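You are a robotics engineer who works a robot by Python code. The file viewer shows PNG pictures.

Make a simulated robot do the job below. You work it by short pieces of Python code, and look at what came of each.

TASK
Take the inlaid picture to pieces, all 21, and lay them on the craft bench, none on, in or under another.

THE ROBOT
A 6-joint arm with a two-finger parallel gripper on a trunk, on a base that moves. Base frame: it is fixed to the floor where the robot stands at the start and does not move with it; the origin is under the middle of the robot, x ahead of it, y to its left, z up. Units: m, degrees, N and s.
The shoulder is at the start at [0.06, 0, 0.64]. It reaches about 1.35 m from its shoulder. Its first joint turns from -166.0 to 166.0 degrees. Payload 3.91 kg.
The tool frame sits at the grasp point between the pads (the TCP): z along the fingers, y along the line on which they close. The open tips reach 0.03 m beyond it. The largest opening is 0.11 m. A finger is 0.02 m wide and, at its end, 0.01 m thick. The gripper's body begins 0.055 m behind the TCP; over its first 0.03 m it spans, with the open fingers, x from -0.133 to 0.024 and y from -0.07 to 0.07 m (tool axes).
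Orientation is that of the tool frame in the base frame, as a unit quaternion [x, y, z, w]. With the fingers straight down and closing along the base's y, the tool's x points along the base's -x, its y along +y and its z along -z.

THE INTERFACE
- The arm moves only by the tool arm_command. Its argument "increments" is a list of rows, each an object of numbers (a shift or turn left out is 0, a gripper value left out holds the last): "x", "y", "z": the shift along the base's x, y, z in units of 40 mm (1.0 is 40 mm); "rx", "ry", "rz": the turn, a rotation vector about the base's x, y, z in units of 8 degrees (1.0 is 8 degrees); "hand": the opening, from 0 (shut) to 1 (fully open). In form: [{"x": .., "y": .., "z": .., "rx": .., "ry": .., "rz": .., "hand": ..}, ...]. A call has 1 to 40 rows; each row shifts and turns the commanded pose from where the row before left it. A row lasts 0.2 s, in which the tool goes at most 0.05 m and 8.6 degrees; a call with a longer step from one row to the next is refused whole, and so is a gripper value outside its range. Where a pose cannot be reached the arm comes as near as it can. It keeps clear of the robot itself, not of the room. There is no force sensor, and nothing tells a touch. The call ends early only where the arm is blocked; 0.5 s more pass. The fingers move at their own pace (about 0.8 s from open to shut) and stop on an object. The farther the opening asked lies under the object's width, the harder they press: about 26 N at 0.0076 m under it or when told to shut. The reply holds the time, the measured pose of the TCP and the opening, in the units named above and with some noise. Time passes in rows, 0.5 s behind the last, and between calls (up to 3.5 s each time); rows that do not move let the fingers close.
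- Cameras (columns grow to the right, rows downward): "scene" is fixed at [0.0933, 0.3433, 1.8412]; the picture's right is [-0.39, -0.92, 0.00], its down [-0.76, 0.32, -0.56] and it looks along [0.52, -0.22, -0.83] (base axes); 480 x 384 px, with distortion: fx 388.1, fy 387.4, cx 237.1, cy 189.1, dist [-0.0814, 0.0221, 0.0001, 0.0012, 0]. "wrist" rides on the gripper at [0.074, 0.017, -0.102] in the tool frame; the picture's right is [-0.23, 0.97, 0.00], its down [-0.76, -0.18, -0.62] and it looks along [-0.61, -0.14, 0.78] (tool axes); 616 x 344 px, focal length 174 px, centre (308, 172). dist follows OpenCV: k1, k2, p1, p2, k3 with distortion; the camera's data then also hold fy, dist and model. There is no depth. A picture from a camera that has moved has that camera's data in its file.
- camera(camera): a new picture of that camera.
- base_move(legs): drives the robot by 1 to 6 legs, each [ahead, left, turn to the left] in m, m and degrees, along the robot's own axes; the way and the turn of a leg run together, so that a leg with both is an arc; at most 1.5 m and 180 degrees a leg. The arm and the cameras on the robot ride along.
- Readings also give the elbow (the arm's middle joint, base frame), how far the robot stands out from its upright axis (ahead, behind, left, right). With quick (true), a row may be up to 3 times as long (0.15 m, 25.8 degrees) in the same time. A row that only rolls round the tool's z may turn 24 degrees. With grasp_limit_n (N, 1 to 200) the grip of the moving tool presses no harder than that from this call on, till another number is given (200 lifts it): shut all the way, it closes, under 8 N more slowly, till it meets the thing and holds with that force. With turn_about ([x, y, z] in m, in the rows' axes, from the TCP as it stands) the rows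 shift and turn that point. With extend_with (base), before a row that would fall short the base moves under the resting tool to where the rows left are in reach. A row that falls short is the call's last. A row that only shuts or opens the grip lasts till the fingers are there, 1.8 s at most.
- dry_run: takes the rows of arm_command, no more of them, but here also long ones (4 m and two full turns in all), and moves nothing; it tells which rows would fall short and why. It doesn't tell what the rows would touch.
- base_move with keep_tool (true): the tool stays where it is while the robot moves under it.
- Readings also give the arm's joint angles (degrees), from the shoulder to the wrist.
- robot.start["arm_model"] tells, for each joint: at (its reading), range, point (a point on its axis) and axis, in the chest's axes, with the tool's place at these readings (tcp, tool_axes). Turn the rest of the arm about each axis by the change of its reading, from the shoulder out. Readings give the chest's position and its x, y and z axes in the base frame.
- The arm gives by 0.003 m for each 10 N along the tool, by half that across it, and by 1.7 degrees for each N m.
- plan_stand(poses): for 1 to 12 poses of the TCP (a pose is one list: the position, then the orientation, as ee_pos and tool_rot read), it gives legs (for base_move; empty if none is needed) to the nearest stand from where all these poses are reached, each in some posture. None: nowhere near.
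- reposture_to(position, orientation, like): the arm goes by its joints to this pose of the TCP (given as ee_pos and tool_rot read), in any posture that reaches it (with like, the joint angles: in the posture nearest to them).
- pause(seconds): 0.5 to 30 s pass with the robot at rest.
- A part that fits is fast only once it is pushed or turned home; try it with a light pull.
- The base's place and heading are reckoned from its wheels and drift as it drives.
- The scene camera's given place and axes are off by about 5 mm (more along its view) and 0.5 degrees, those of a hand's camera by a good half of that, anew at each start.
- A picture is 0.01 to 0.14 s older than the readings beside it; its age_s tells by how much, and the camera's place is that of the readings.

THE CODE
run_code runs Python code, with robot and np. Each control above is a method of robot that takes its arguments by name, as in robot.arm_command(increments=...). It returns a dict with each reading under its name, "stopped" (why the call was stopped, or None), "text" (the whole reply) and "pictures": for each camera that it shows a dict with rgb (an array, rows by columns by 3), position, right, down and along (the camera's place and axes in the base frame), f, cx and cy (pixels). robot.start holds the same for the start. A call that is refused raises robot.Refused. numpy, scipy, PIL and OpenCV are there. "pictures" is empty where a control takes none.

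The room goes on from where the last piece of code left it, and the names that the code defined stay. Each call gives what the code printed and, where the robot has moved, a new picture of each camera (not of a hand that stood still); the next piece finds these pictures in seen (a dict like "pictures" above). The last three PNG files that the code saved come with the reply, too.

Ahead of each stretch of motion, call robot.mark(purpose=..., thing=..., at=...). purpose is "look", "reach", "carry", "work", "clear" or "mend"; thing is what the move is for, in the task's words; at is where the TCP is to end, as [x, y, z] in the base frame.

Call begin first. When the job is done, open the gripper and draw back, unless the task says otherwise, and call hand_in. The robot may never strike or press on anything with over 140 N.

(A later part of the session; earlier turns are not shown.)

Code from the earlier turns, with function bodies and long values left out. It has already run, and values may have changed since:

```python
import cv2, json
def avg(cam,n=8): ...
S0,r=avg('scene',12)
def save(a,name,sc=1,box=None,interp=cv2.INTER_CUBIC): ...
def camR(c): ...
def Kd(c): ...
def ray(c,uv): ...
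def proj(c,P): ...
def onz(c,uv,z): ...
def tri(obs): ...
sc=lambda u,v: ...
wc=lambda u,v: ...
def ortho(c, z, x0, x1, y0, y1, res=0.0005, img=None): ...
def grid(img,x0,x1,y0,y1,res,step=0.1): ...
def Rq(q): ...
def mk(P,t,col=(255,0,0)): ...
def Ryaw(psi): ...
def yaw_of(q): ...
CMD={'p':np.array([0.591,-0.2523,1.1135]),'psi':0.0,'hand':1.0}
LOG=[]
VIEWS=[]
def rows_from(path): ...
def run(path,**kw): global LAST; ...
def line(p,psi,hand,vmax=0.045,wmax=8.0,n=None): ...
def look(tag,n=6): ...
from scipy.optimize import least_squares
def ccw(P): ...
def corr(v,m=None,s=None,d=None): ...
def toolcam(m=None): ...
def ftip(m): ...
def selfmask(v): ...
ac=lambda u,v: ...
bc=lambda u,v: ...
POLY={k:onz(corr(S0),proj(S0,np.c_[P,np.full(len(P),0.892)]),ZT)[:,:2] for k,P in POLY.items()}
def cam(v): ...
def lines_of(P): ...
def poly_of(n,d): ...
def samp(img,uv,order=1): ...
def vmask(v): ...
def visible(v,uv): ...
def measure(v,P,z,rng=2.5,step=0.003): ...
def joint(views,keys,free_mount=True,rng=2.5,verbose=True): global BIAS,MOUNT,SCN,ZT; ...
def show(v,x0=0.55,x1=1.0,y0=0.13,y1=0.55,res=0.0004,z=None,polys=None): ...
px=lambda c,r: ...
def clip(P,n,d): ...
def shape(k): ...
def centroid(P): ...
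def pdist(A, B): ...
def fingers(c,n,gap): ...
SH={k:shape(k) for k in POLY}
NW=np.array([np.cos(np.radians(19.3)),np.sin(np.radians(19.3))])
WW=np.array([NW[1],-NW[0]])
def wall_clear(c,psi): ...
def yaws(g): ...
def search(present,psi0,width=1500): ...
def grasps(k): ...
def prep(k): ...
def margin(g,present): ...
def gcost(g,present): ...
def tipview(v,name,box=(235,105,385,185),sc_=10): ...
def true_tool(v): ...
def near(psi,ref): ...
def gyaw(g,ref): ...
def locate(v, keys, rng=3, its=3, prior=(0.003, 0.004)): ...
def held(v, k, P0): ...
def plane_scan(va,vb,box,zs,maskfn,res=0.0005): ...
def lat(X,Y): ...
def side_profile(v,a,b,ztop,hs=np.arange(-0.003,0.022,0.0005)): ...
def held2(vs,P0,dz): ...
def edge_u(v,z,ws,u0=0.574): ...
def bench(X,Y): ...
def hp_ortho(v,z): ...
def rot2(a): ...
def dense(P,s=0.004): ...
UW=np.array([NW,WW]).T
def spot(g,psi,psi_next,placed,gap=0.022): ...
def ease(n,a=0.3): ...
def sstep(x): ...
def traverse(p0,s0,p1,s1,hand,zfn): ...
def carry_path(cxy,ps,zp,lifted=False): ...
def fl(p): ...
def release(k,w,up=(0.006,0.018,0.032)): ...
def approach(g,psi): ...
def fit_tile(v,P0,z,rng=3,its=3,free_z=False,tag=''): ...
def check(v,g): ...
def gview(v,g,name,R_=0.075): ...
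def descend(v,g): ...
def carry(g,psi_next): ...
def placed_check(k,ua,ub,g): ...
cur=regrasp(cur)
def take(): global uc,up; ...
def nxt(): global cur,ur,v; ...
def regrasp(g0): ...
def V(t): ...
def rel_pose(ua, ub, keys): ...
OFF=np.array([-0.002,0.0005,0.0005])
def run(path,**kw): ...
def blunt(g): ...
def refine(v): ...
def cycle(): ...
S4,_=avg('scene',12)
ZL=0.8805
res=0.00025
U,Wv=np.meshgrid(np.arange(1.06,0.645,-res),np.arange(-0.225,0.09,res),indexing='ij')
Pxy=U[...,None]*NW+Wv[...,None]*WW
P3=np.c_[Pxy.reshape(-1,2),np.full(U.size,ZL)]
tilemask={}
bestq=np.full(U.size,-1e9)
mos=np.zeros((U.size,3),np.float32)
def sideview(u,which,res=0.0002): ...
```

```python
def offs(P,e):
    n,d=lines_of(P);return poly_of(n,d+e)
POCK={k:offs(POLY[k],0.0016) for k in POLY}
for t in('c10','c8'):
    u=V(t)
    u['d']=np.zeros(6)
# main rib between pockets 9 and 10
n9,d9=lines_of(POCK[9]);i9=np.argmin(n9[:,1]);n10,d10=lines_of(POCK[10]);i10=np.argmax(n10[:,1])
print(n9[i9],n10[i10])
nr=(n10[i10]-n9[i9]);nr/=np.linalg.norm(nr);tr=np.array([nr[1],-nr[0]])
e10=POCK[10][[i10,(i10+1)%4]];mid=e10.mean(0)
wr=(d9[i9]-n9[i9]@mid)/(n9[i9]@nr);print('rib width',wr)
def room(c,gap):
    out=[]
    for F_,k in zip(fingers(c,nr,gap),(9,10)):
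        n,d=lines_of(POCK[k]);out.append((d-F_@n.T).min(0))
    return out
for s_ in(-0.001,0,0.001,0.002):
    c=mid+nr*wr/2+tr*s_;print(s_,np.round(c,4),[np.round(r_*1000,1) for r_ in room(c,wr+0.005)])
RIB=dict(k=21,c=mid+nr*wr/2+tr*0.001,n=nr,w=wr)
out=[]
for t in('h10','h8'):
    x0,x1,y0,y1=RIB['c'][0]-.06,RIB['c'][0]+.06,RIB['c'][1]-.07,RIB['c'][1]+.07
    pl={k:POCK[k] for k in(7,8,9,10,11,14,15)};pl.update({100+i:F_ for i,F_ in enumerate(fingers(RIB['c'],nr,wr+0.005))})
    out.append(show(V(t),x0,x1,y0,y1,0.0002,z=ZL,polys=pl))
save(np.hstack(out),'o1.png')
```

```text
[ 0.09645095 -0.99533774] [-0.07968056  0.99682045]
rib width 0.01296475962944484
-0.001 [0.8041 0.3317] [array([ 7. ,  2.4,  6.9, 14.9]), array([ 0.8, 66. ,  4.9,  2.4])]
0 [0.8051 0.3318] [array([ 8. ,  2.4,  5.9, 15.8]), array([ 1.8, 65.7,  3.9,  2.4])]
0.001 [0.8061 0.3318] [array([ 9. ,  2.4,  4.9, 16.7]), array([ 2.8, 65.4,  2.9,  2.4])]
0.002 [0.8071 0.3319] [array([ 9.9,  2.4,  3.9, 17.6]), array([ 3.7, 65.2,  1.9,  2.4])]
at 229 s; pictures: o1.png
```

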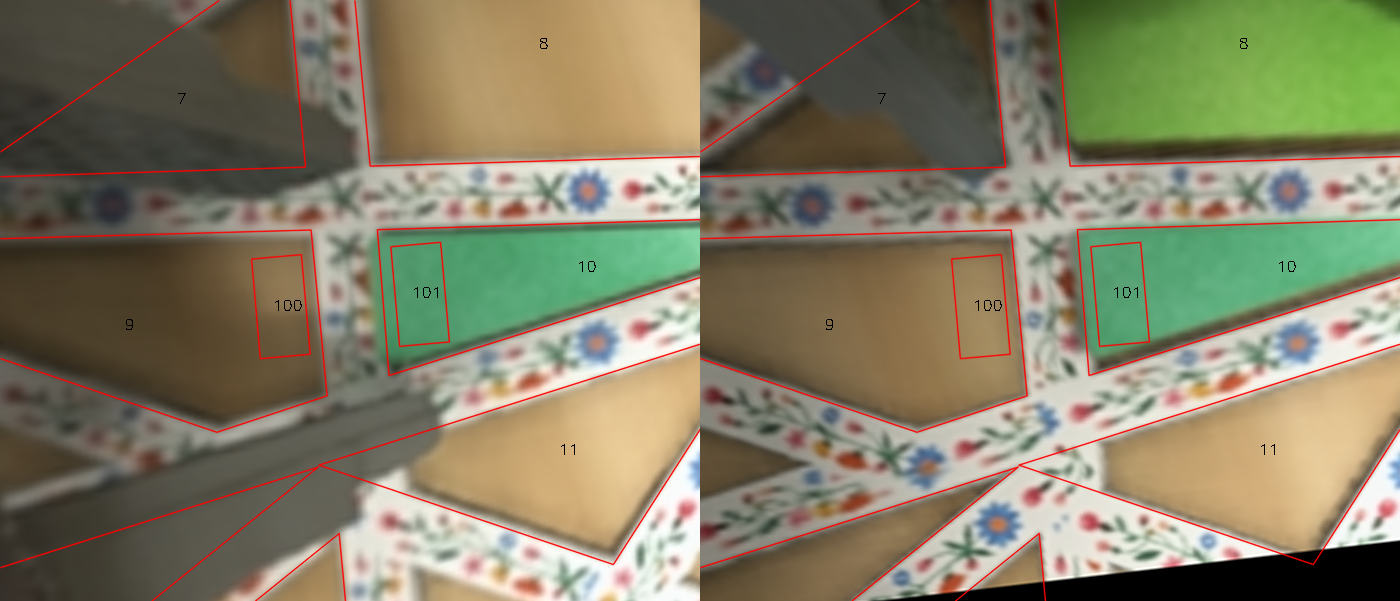

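```python
r=release(3,cur['w']);ur=look('r3',3)
psi=gyaw(RIB,5);p0=CMD['p'].copy();s0=CMD['psi']
p1=np.array([*RIB['c'],ZL+0.02+0.03])-OFF
path=traverse(p0,s0,p1,psi,0.019/0.1103,lambda u:p0[2]+(p1[2]-p0[2])*sstep(u/0.3)+0.014*np.sin(np.pi*u))
robot.mark(purpose='reach',thing='flowered grid of the inlaid picture',at=fl([*RIB['c'],0.9065]))
r=run(path)
v=look('g_hover',6);v['d']=np.zeros(6)
def lattice_pts(box,res=0.0008,inset=0.001):
    X,Y=np.meshgrid(np.arange(box[0],box[1],res),np.arange(box[2],box[3],res),indexing='ij');P=np.stack([X,Y],-1)
    M=(P@WW<0.054)&(P@WW>-0.19)&(P@NW>0.677)&(P@NW<1.014)
    for k in POLY:
        n,d=lines_of(offs(SH[k],0.0016));M&=(P@n.T-d).max(-1)>inset
    return np.c_[X[M],Y[M],np.full(M.sum(),ZL)]
def photo_locate(ub,refs,box):
    Q0=lattice_pts(box);nrm=lambda c:c/(c.sum(1)[:,None]+1);ub.setdefault('d',np.zeros(6))
    for sg in(2.0,0.9):
        ib=cv2.GaussianBlur(ub['rgb'],(0,0),sg);T=[]
        for ua in refs:
            c=cam(ua);a=proj(c,Q0);ok=visible(ua,a)&visible(ub,proj(cam(ub),Q0))&(np.linalg.norm(Q0[:,:2]-c['position'][:2],axis=1)<0.11)
            dv=c['position']-Q0;Qt=Q0+dv*(0.007/dv[:,2])[:,None]
            for k in SH:
                if k not in ua['gone']:
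                    n,d=lines_of(SH[k]);ok&=(Qt[:,:2]@n.T-d).max(1)>0.002
            T.append((Q0[ok],nrm(samp(cv2.GaussianBlur(ua['rgb'],(0,0),sg),a[ok]))))
        Q=np.vstack([t[0] for t in T]);A=np.vstack([t[1] for t in T]);A=A-A.mean(0)
        def res(x):
            d=x*1e-3;B=nrm(samp(ib,proj(corr(ub,d=d),Q)));return np.r_[((B-B.mean(0)-A)/0.03*0.3).ravel(),d[:3]/0.001,d[3:]/0.002]
        f=least_squares(res,ub['d']*1e3,jac='3-point',diff_step=None,loss='soft_l1');ub['d']=f.x*1e-3
    B=nrm(samp(ib,proj(cam(ub),Q)));B-=B.mean(0)
    print(len(Q),'d',np.round(ub['d']*[1000,1000,1000,57.3,57.3,57.3],2),'ncc',round((A*B).sum()/np.sqrt((A*A).sum()*(B*B).sum()),3))
photo_locate(v,[V(t) for t in('h8','h10','h12','h15','h11')],(0.7,0.87,0.22,0.43))
tip,ps=true_tool(v);print('tip-target',np.round((tip-[*RIB['c'],ZL])*1000,1),ps-gyaw(RIB,ps))
pl={k:POCK[k] for k in(7,8,9,10,11,14,15,16)};pl.update({100+i:F_ for i,F_ in enumerate(fingers(RIB['c'],nr,0.019))})
save(show(v,0.72,0.87,0.24,0.42,0.00016,z=ZL,polys=pl),'o1.png')
```

```text
t=230.2 pos=[0.7286, -0.1639, 0.9283] err_mm=[-0.8  1.5  0.7] yaw=139.4/139.4 gap=0.0439 stopped=None
t=236.2 pos=[0.8052, 0.3336, 0.929] err_mm=[-2.9  2.3 -1. ] yaw=5.3/5.1 gap=0.0187 stopped=None
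30614 d [-0.4  -0.26  0.8  -0.02  0.01 -0.01] ncc 0.924
tip-target [-0.5  1.1 19.9] 0.29734618913378785
at 236 s; pictures: scene, wrist, o1.png
```

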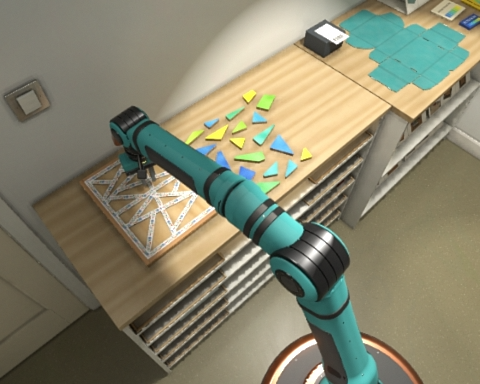

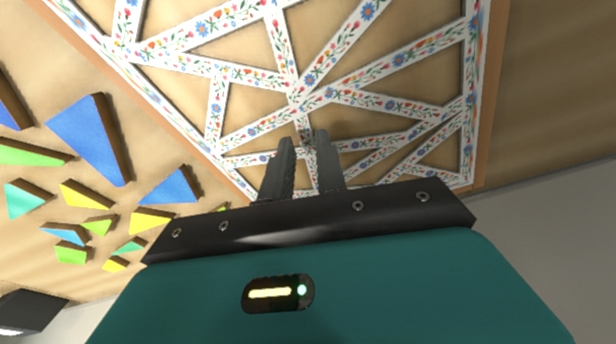

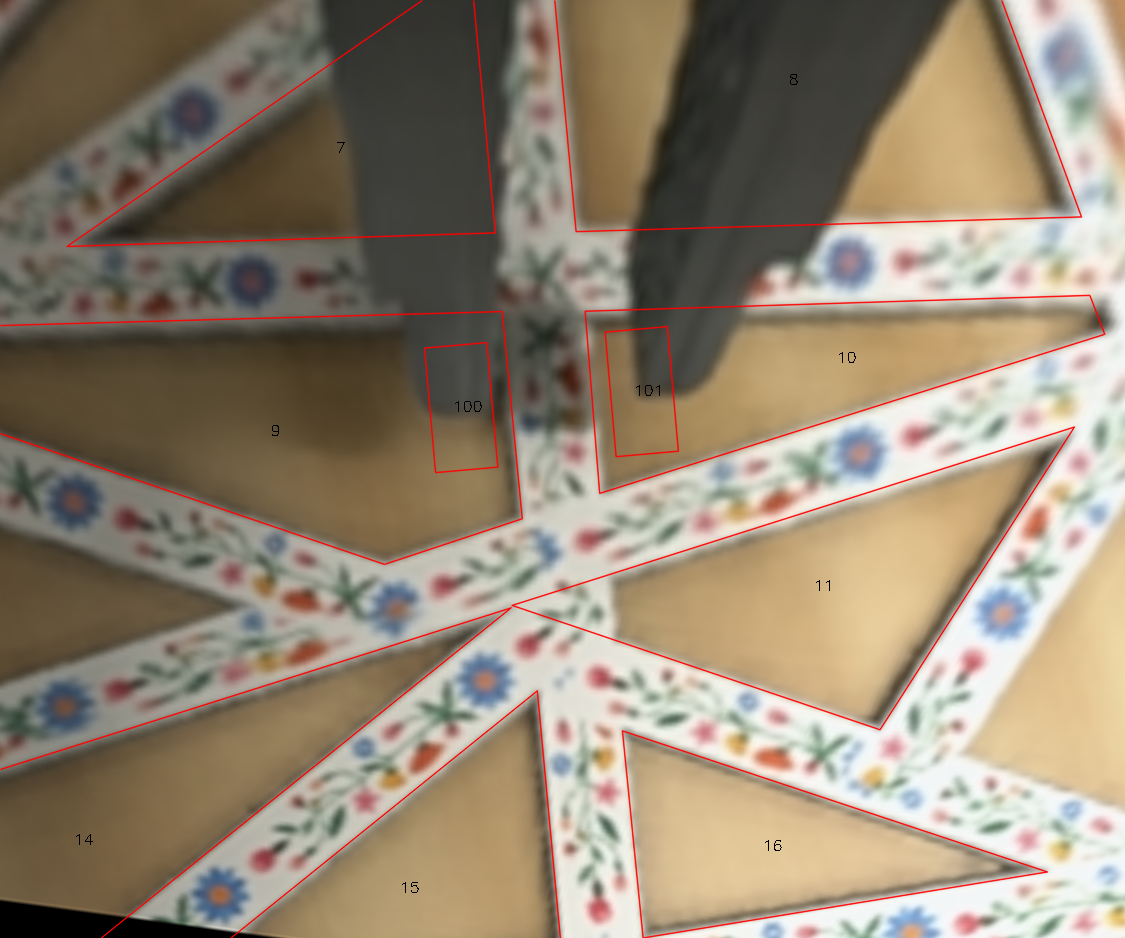

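```python
dlt=np.array([*RIB['c'],ZL-0.005])-tip;dpsi=gyaw(RIB,ps)-ps
p0=CMD['p'].copy();s1=CMD['psi']+dpsi;h=CMD['hand']
path=[(p0+dlt*[.8,.8,.22],CMD['psi']+0.8*dpsi,h),(p0+dlt*[1,1,.52],s1,h),(p0+dlt*[1,1,.8],s1,h),(p0+dlt,s1,h),(p0+dlt,s1,h),(p0+dlt,s1,0.)]
robot.mark(purpose='reach',thing='flowered grid of the inlaid picture',at=fl(p0+dlt))
r=run(path);ga=look('g_closed',8);Sga,_=avg('scene',10);PG=CMD['p'].copy()
if 0.009<r['finger_gap']<0.015:
    robot.mark(purpose='work',thing='flowered grid of the inlaid picture',at=fl(PG+[0,0,0.005]))
    r=run([(PG+[0,0,z],s1,0.) for z in(0.0015,0.0035,0.005)]);gb=look('g_pull',8);Sgb,_=avg('scene',10)
    save(np.vstack([ga['rgb'][:215],gb['rgb'][:215],128+3*(gb['rgb'][:215]-ga['rgb'][:215])]),'w.png',2.4)
    save(np.hstack([Sgb['rgb'][125:275,70:235],128+4*(Sgb['rgb']-Sga['rgb'])[125:275,70:235]]),'s.png',5)
```

```text
t=237.8 pos=[0.8054, 0.3331, 0.9065] err_mm=[-3.3  2.8  1.4] yaw=4.9/4.8 gap=0.0144 stopped=None
t=238.6 pos=[0.8054, 0.333, 0.9065] err_mm=[-3.3  2.7 -3.6] yaw=5.0/4.8 gap=0.0145 stopped=None
at 239 s; pictures: scene, wrist, w.png, s.png
```

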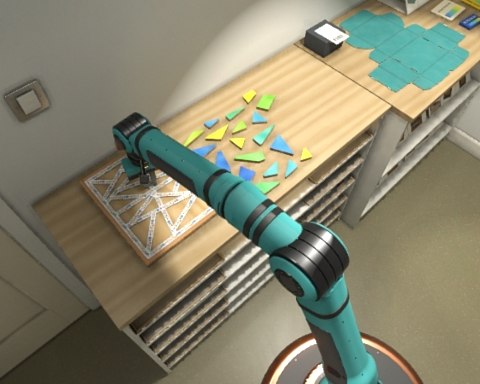

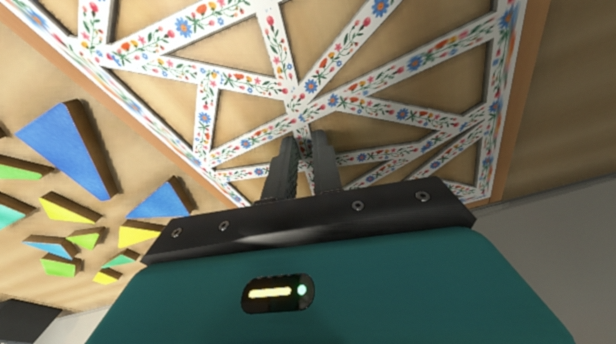

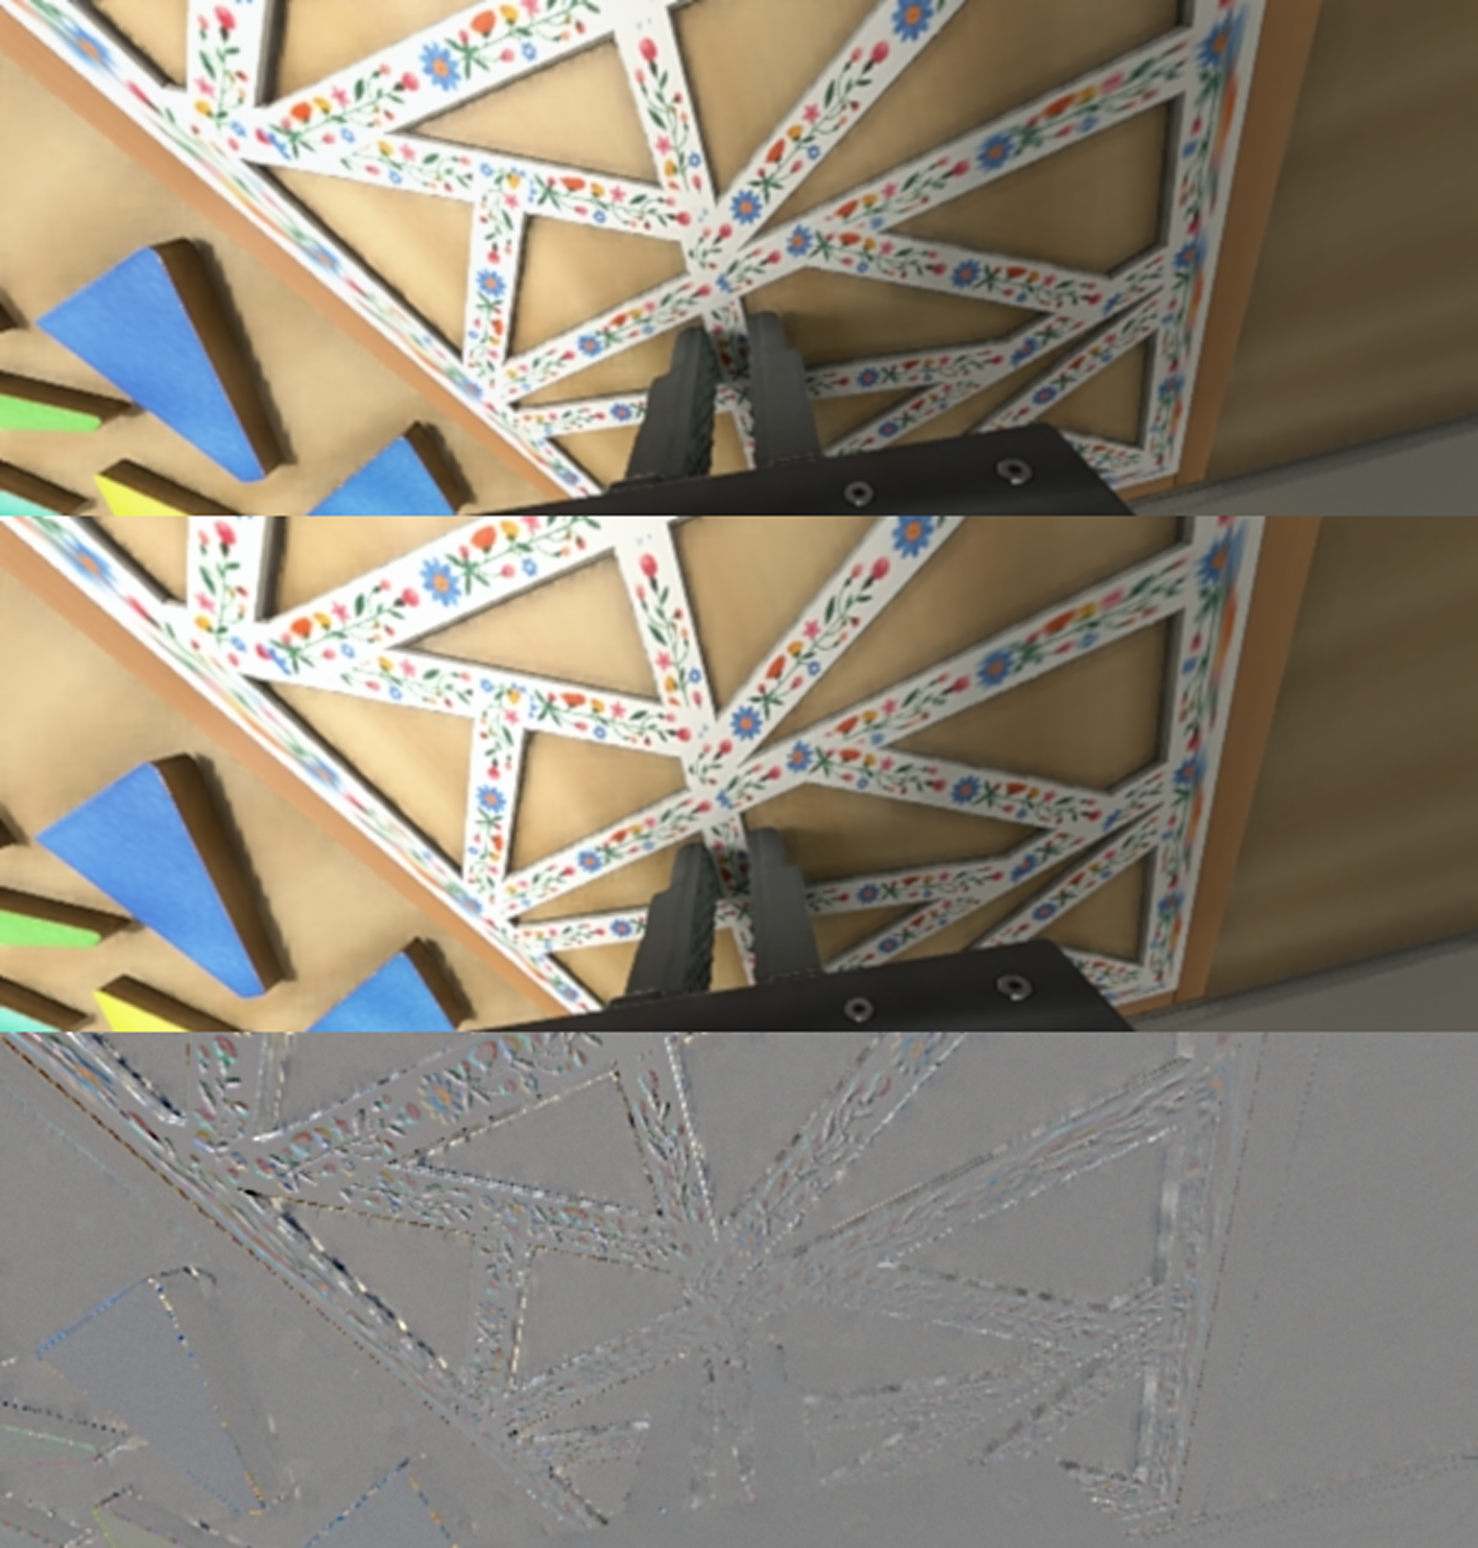

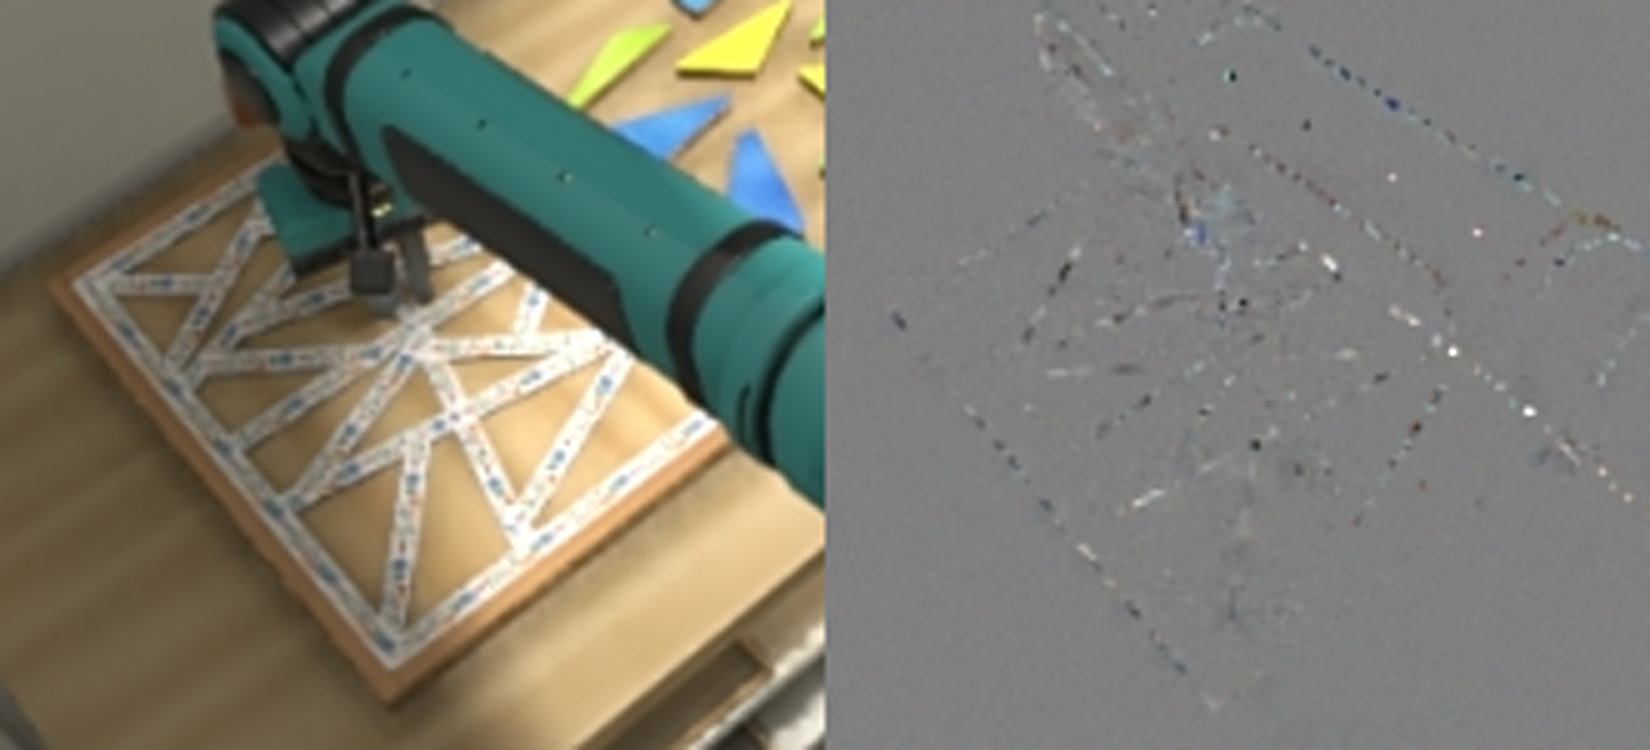

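```python
print(LAST['text'])
for a,b in LOG[-4:]: print(a, b['t'], b['ee_pos'], b['joint angles'], b['tool_rot'])
print(ga['position'],gb['position'])
def shift(A,B,M):
    a=cv2.GaussianBlur(A.astype(np.float32),(0,0),1.0);b=cv2.GaussianBlur(B.astype(np.float32),(0,0),1.0)
    m=(a+b)/2;gy,gx=np.gradient(m,axis=(0,1));d=(a-b)[M].ravel()
    J=np.c_[gx[M].ravel(),gy[M].ravel(),m[M].ravel()/100]
    H=J.T@J;x=np.linalg.solve(H+np.eye(3)*0.02*np.trace(H[:2,:2])*np.diag([1,1,0]),J.T@d);return np.round(x[:2],3)
def region(v,u0,u1,w0,w1,z):
    P=np.array([(u0,w0),(u1,w0),(u1,w1),(u0,w1)])@UW.T
    M=np.zeros(v['rgb'].shape[:2],np.uint8);cv2.fillPoly(M,[proj(cam(v),np.c_[P,np.full(4,z)]).round().astype(np.int32)],1);return (M>0)&(vmask(v)==0)
for nm,box in dict(lat_near_left=(0.68,0.8,-0.185,-0.1,ZL),lat_far_left=(0.9,1.0,-0.185,-0.13,ZL),lat_near_mid=(0.68,0.76,-0.1,0.0,ZL),rim_left_outer=(0.68,1.0,-0.215,-0.2,0.877),rim_front_outer=(0.648,0.668,-0.19,0.0,0.877),white_left=(0.68,1.0,-0.198,-0.187,ZL),white_front=(0.668,0.68,-0.19,0.0,ZL)).items():
    M=region(S4,*box);print(nm,'S0->S4',shift(S0['rgb'],S4['rgb'],M),'free->grip',shift(S4['rgb'],Sga['rgb'],M),'grip->pull',shift(Sga['rgb'],Sgb['rgb'],M))
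for nm,box in dict(lat_near_right=(0.77,0.82,-0.02,0.05,ZL),lat_left=(0.8,0.9,-0.185,-0.12,ZL),lat_mid=(0.8,0.85,-0.1,-0.03,ZL),rim_right_outer=(0.76,0.9,0.063,0.075,0.877),white_right=(0.76,0.9,0.051,0.061,ZL),rim_left_outer=(0.8,0.98,-0.212,-0.2,0.877),white_left=(0.8,0.98,-0.198,-0.189,ZL),tiles=(0.76,0.9,0.1,0.2,0.87)).items():
    M=region(ga,*box);print('wrist',nm,shift(ga['rgb'],gb['rgb'],M))
```

```text
t: 238.6
ee_pos: [0.8054, 0.333, 0.9065]
tool_rot: [-0.044, 0.999, 0.002, -0.001]
finger_gap: 0.0145
joint angles: [-24.0, 22.0, 0.0, 78.6, 0.2, 79.2, 18.8]
elbow: [0.2998, 0.1076, 1.1715]
joints allow a turn about the tool's z of: [150.0, -190.0]
robot x, y, heading: [0.0031, 0.0005, 0.0]
stands out: [0.942, 0.304, 0.394, 0.305]
chest position: [0.0632, 0.0024, 0.6395]
chest axes: [[1.0, 0.0, -0.005], [0.0, 1.0, -0.0019], [0.005, 0.0019, 1.0]]
{'p': array([ 0.7293659 , -0.16536008,  0.92758233]), 'psi': np.float64(139.42685755748147), 'hand': np.float64(0.4004381786907842)} 230.2 [0.7286, -0.1639, 0.9283] [13.8, 9.2, 0.0, 94.1, 0.1, 76.4, -153.3] [0.938, -0.347, 0.0, -0.001]
{'p': array([0.8081374, 0.3313442, 0.93     ]), 'psi': np.float64(5.052520608411669), 'hand': 0.17225747960108795} 236.2 [0.8052, 0.3336, 0.929] [-24.1, 21.9, 0.0, 76.4, 0.2, 81.5, 18.8] [-0.046, 0.999, 0.002, -0.002]
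{'p': array([0.80867128, 0.33028138, 0.90508422]), 'psi': np.float64(4.755174419277881), 'hand': 0.0} 237.8 [0.8054, 0.3331, 0.9065] [-24.0, 22.0, 0.0, 78.6, 0.1, 79.2, 18.9] [-0.043, 0.999, 0.001, -0.001]
{'p': array([0.80867128, 0.33028138, 0.91008422]), 'psi': np.float64(4.755174419277881), 'hand': 0.0} 238.6 [0.8054, 0.333, 0.9065] [-24.0, 22.0, 0.0, 78.6, 0.2, 79.2, 18.8] [-0.044, 0.999, 0.002, -0.001]
[0.732  0.3415 1.0092] [0.732  0.3413 1.0093]
lat_near_left S0->S4 [-0.109 -1.047] free->grip [-0.048  0.177] grip->pull [0.012 0.031]
lat_far_left S0->S4 [-0.105 -0.955] free->grip [0.392 0.007] grip->pull [-0.02   0.017]
lat_near_mid S0->S4 [-0.153 -1.038] free->grip [ 0.203 -0.095] grip->pull [ 0.003 -0.019]
rim_left_outer S0->S4 [-0.043  0.062] free->grip [0.863 0.112] grip->pull [0.021 0.024]
rim_front_outer S0->S4 [-0.053 -0.032] free->grip [ 1.586 -1.213] grip->pull [ 0.004 -0.004]
white_left S0->S4 [0.264 0.036] free->grip [0.691 0.581] grip->pull [-0.012 -0.005]
white_front S0->S4 [-0.173 -0.116] free->grip [ 1.179 -0.911] grip->pull [-0.002  0.003]
wrist lat_near_right [ 0.034 -0.134]
wrist lat_left [-0.052  0.16 ]
wrist lat_mid [ 0.13  -0.043]
wrist rim_right_outer [-0.012 -0.037]
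wrist white_right [ 0.004 -0.092]
wrist rim_left_outer [-0.126  0.011]
wrist white_left [-0.097  0.009]
wrist tiles [-0.045 -0.041]
at 239 s; pictures: none, as the robot has not moved
```

```python
def uwortho(v,z,u0=0.63,u1=1.06,w0=-0.24,w1=0.1,res=0.0005,img=None):
    U,Wv=np.meshgrid(np.arange(u1,u0,-res),np.arange(w0,w1,res),indexing='ij')
    P=U[...,None]*NW+Wv[...,None]*WW;uv=np.nan_to_num(proj(cam(v),np.c_[P.reshape(-1,2),np.full(U.size,z)]),nan=-9).astype(np.float32).reshape(U.shape+(2,))
    return cv2.remap((v['rgb'] if img is None else img).astype(np.float32),uv[...,0],uv[...,1],cv2.INTER_CUBIC)
def marks(o):
    o=np.ascontiguousarray(np.clip(o,0,255).astype(np.uint8))
    for (ua,ub,wa,wb) in((0.6625,1.0285,-0.205,0.068),(0.6735,1.017,-0.193,0.0565)):
        cv2.rectangle(o,(int((wa+0.24)/0.0005),int((1.06-ub)/0.0005)),(int((wb+0.24)/0.0005),int((1.06-ua)/0.0005)),(255,0,0),1)
    return o
save(np.hstack([marks(uwortho(u,ZL)) for u in(S4,Sga)]),'o1.png')
save(np.hstack([marks(uwortho(u,ZL)) for u in(v,ga)]),'o2.png')
save(128+2*(Sga['rgb']-S4['rgb'])[80:275,60:330],'s.png',5)
```

```text
at 239 s; pictures: o1.png, o2.png, s.png
```

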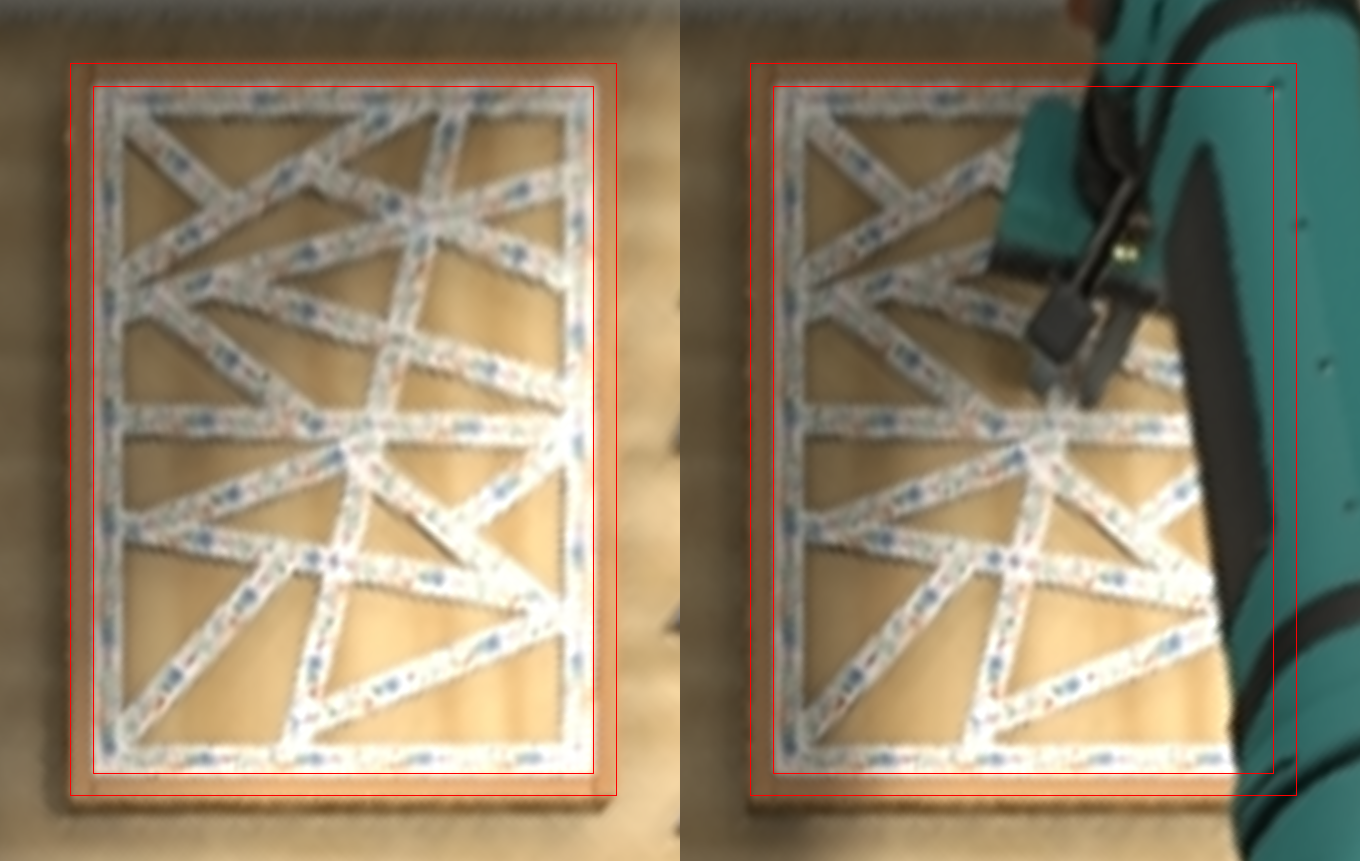

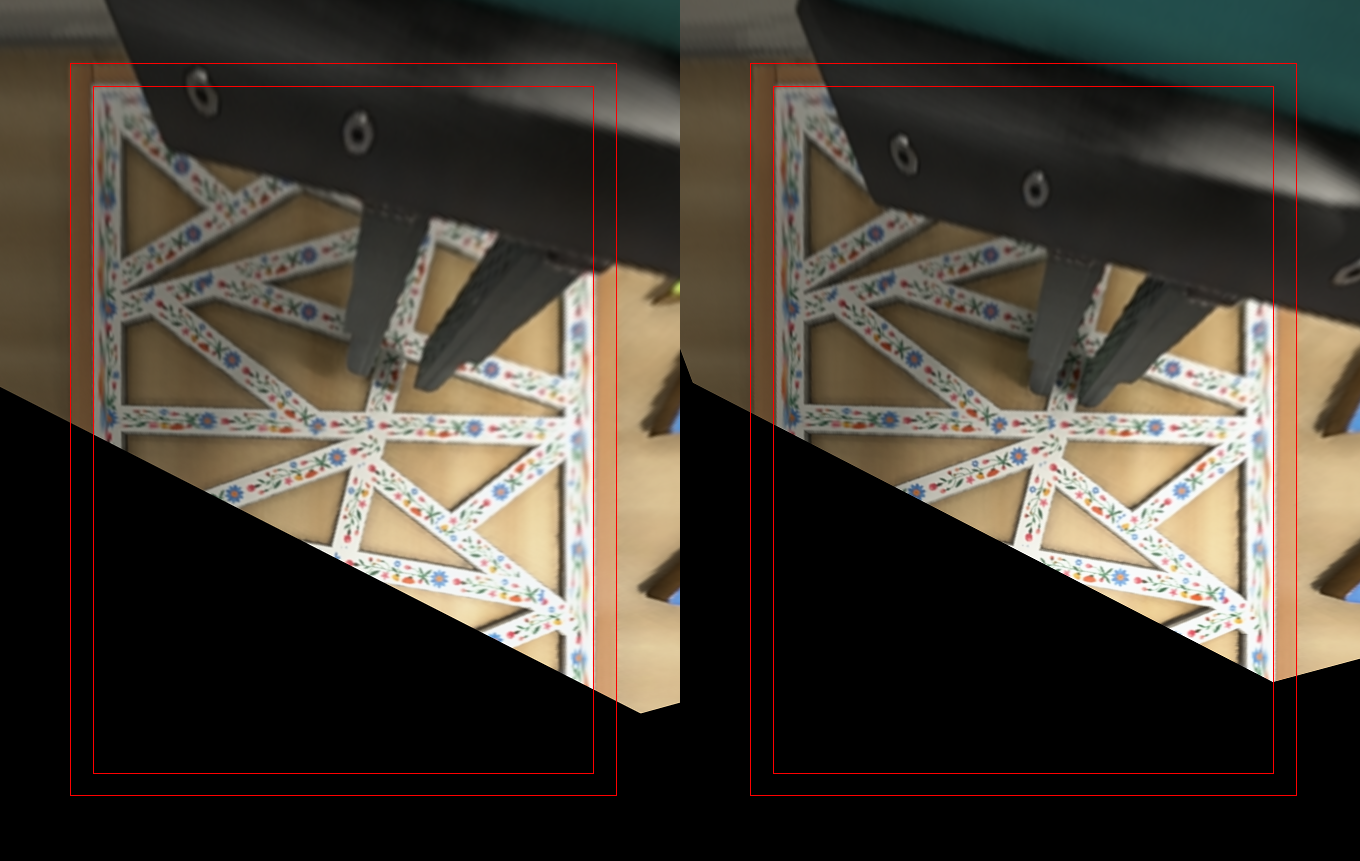

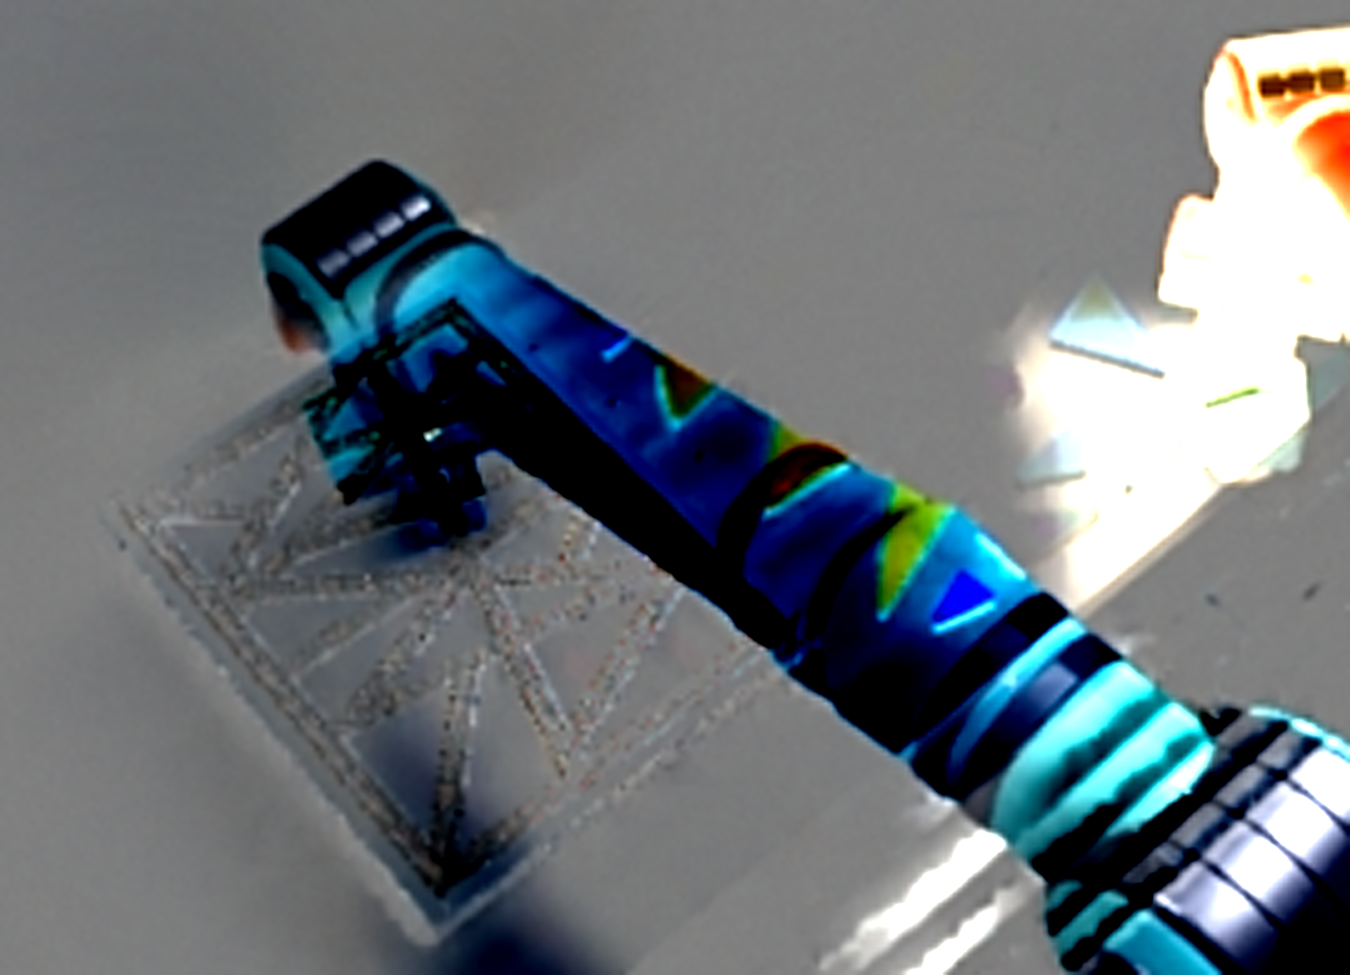

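```python
robot.mark(purpose='work',thing='flowered grid of the inlaid picture',at=fl(PG+[0,0,0.009]))
r=run([(PG+[0,0,z],s1,0.) for z in(0.0065,0.008,0.009)]);gc=look('g_pull2',8);Sgc,_=avg('scene',10)
save(np.vstack([gb['rgb'][:215],gc['rgb'][:215],128+2*(gc['rgb'][:215]-gb['rgb'][:215])]),'w.png',2.4)
save(np.hstack([Sgc['rgb'][125:275,70:235],128+3*(Sgc['rgb']-Sgb['rgb'])[125:275,70:235]]),'s.png',5)
for nm,box in dict(lat_near_left=(0.68,0.8,-0.185,-0.1,ZL),lat_far_left=(0.9,1.0,-0.185,-0.13,ZL),lat_near_mid=(0.68,0.76,-0.1,0.0,ZL),rim_left_outer=(0.68,1.0,-0.215,-0.2,0.877),rim_front_outer=(0.648,0.668,-0.19,0.0,0.877),white_left=(0.68,1.0,-0.198,-0.187,ZL),white_front=(0.668,0.68,-0.19,0.0,ZL)).items():
    M=region(S4,*box);print(nm,shift(Sgb['rgb'],Sgc['rgb'],M))
for nm,box in dict(lat_near_right=(0.77,0.82,-0.02,0.05,ZL),lat_left=(0.8,0.9,-0.185,-0.12,ZL),lat_mid=(0.8,0.85,-0.1,-0.03,ZL),rim_right_outer=(0.76,0.9,0.063,0.075,0.877),white_right=(0.76,0.9,0.051,0.061,ZL),rim_left_outer=(0.8,0.98,-0.212,-0.2,0.877),white_left=(0.8,0.98,-0.198,-0.189,ZL),tiles=(0.76,0.9,0.1,0.2,0.87)).items():
    M=region(ga,*box);print('wrist',nm,shift(gb['rgb'],gc['rgb'],M))
```

```text
t=239.5 pos=[0.8058, 0.3313, 0.9124] err_mm=[-2.9  1.  -1.7] yaw=4.8/4.8 gap=0.0145 stopped=None
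lat_near_left [-0.236 -0.095]
lat_far_left [-0.014 -0.745]
lat_near_mid [-0.27  -0.359]
rim_left_outer [-0.017 -0.041]
rim_front_outer [-0.415  0.147]
white_left [-0.062 -0.112]
white_front [-0.323 -0.08 ]
wrist lat_near_right [-0.27   0.082]
wrist lat_left [-2.104 -0.187]
wrist lat_mid [ 0.157 -0.437]
wrist rim_right_outer [-0.715  0.289]
wrist white_right [-0.693  0.651]
wrist rim_left_outer [-3.606 -1.545]
wrist white_left [-3.763 -0.464]
wrist tiles [ 4.321 -3.049]
at 239 s; pictures: scene, wrist, w.png, s.png
```

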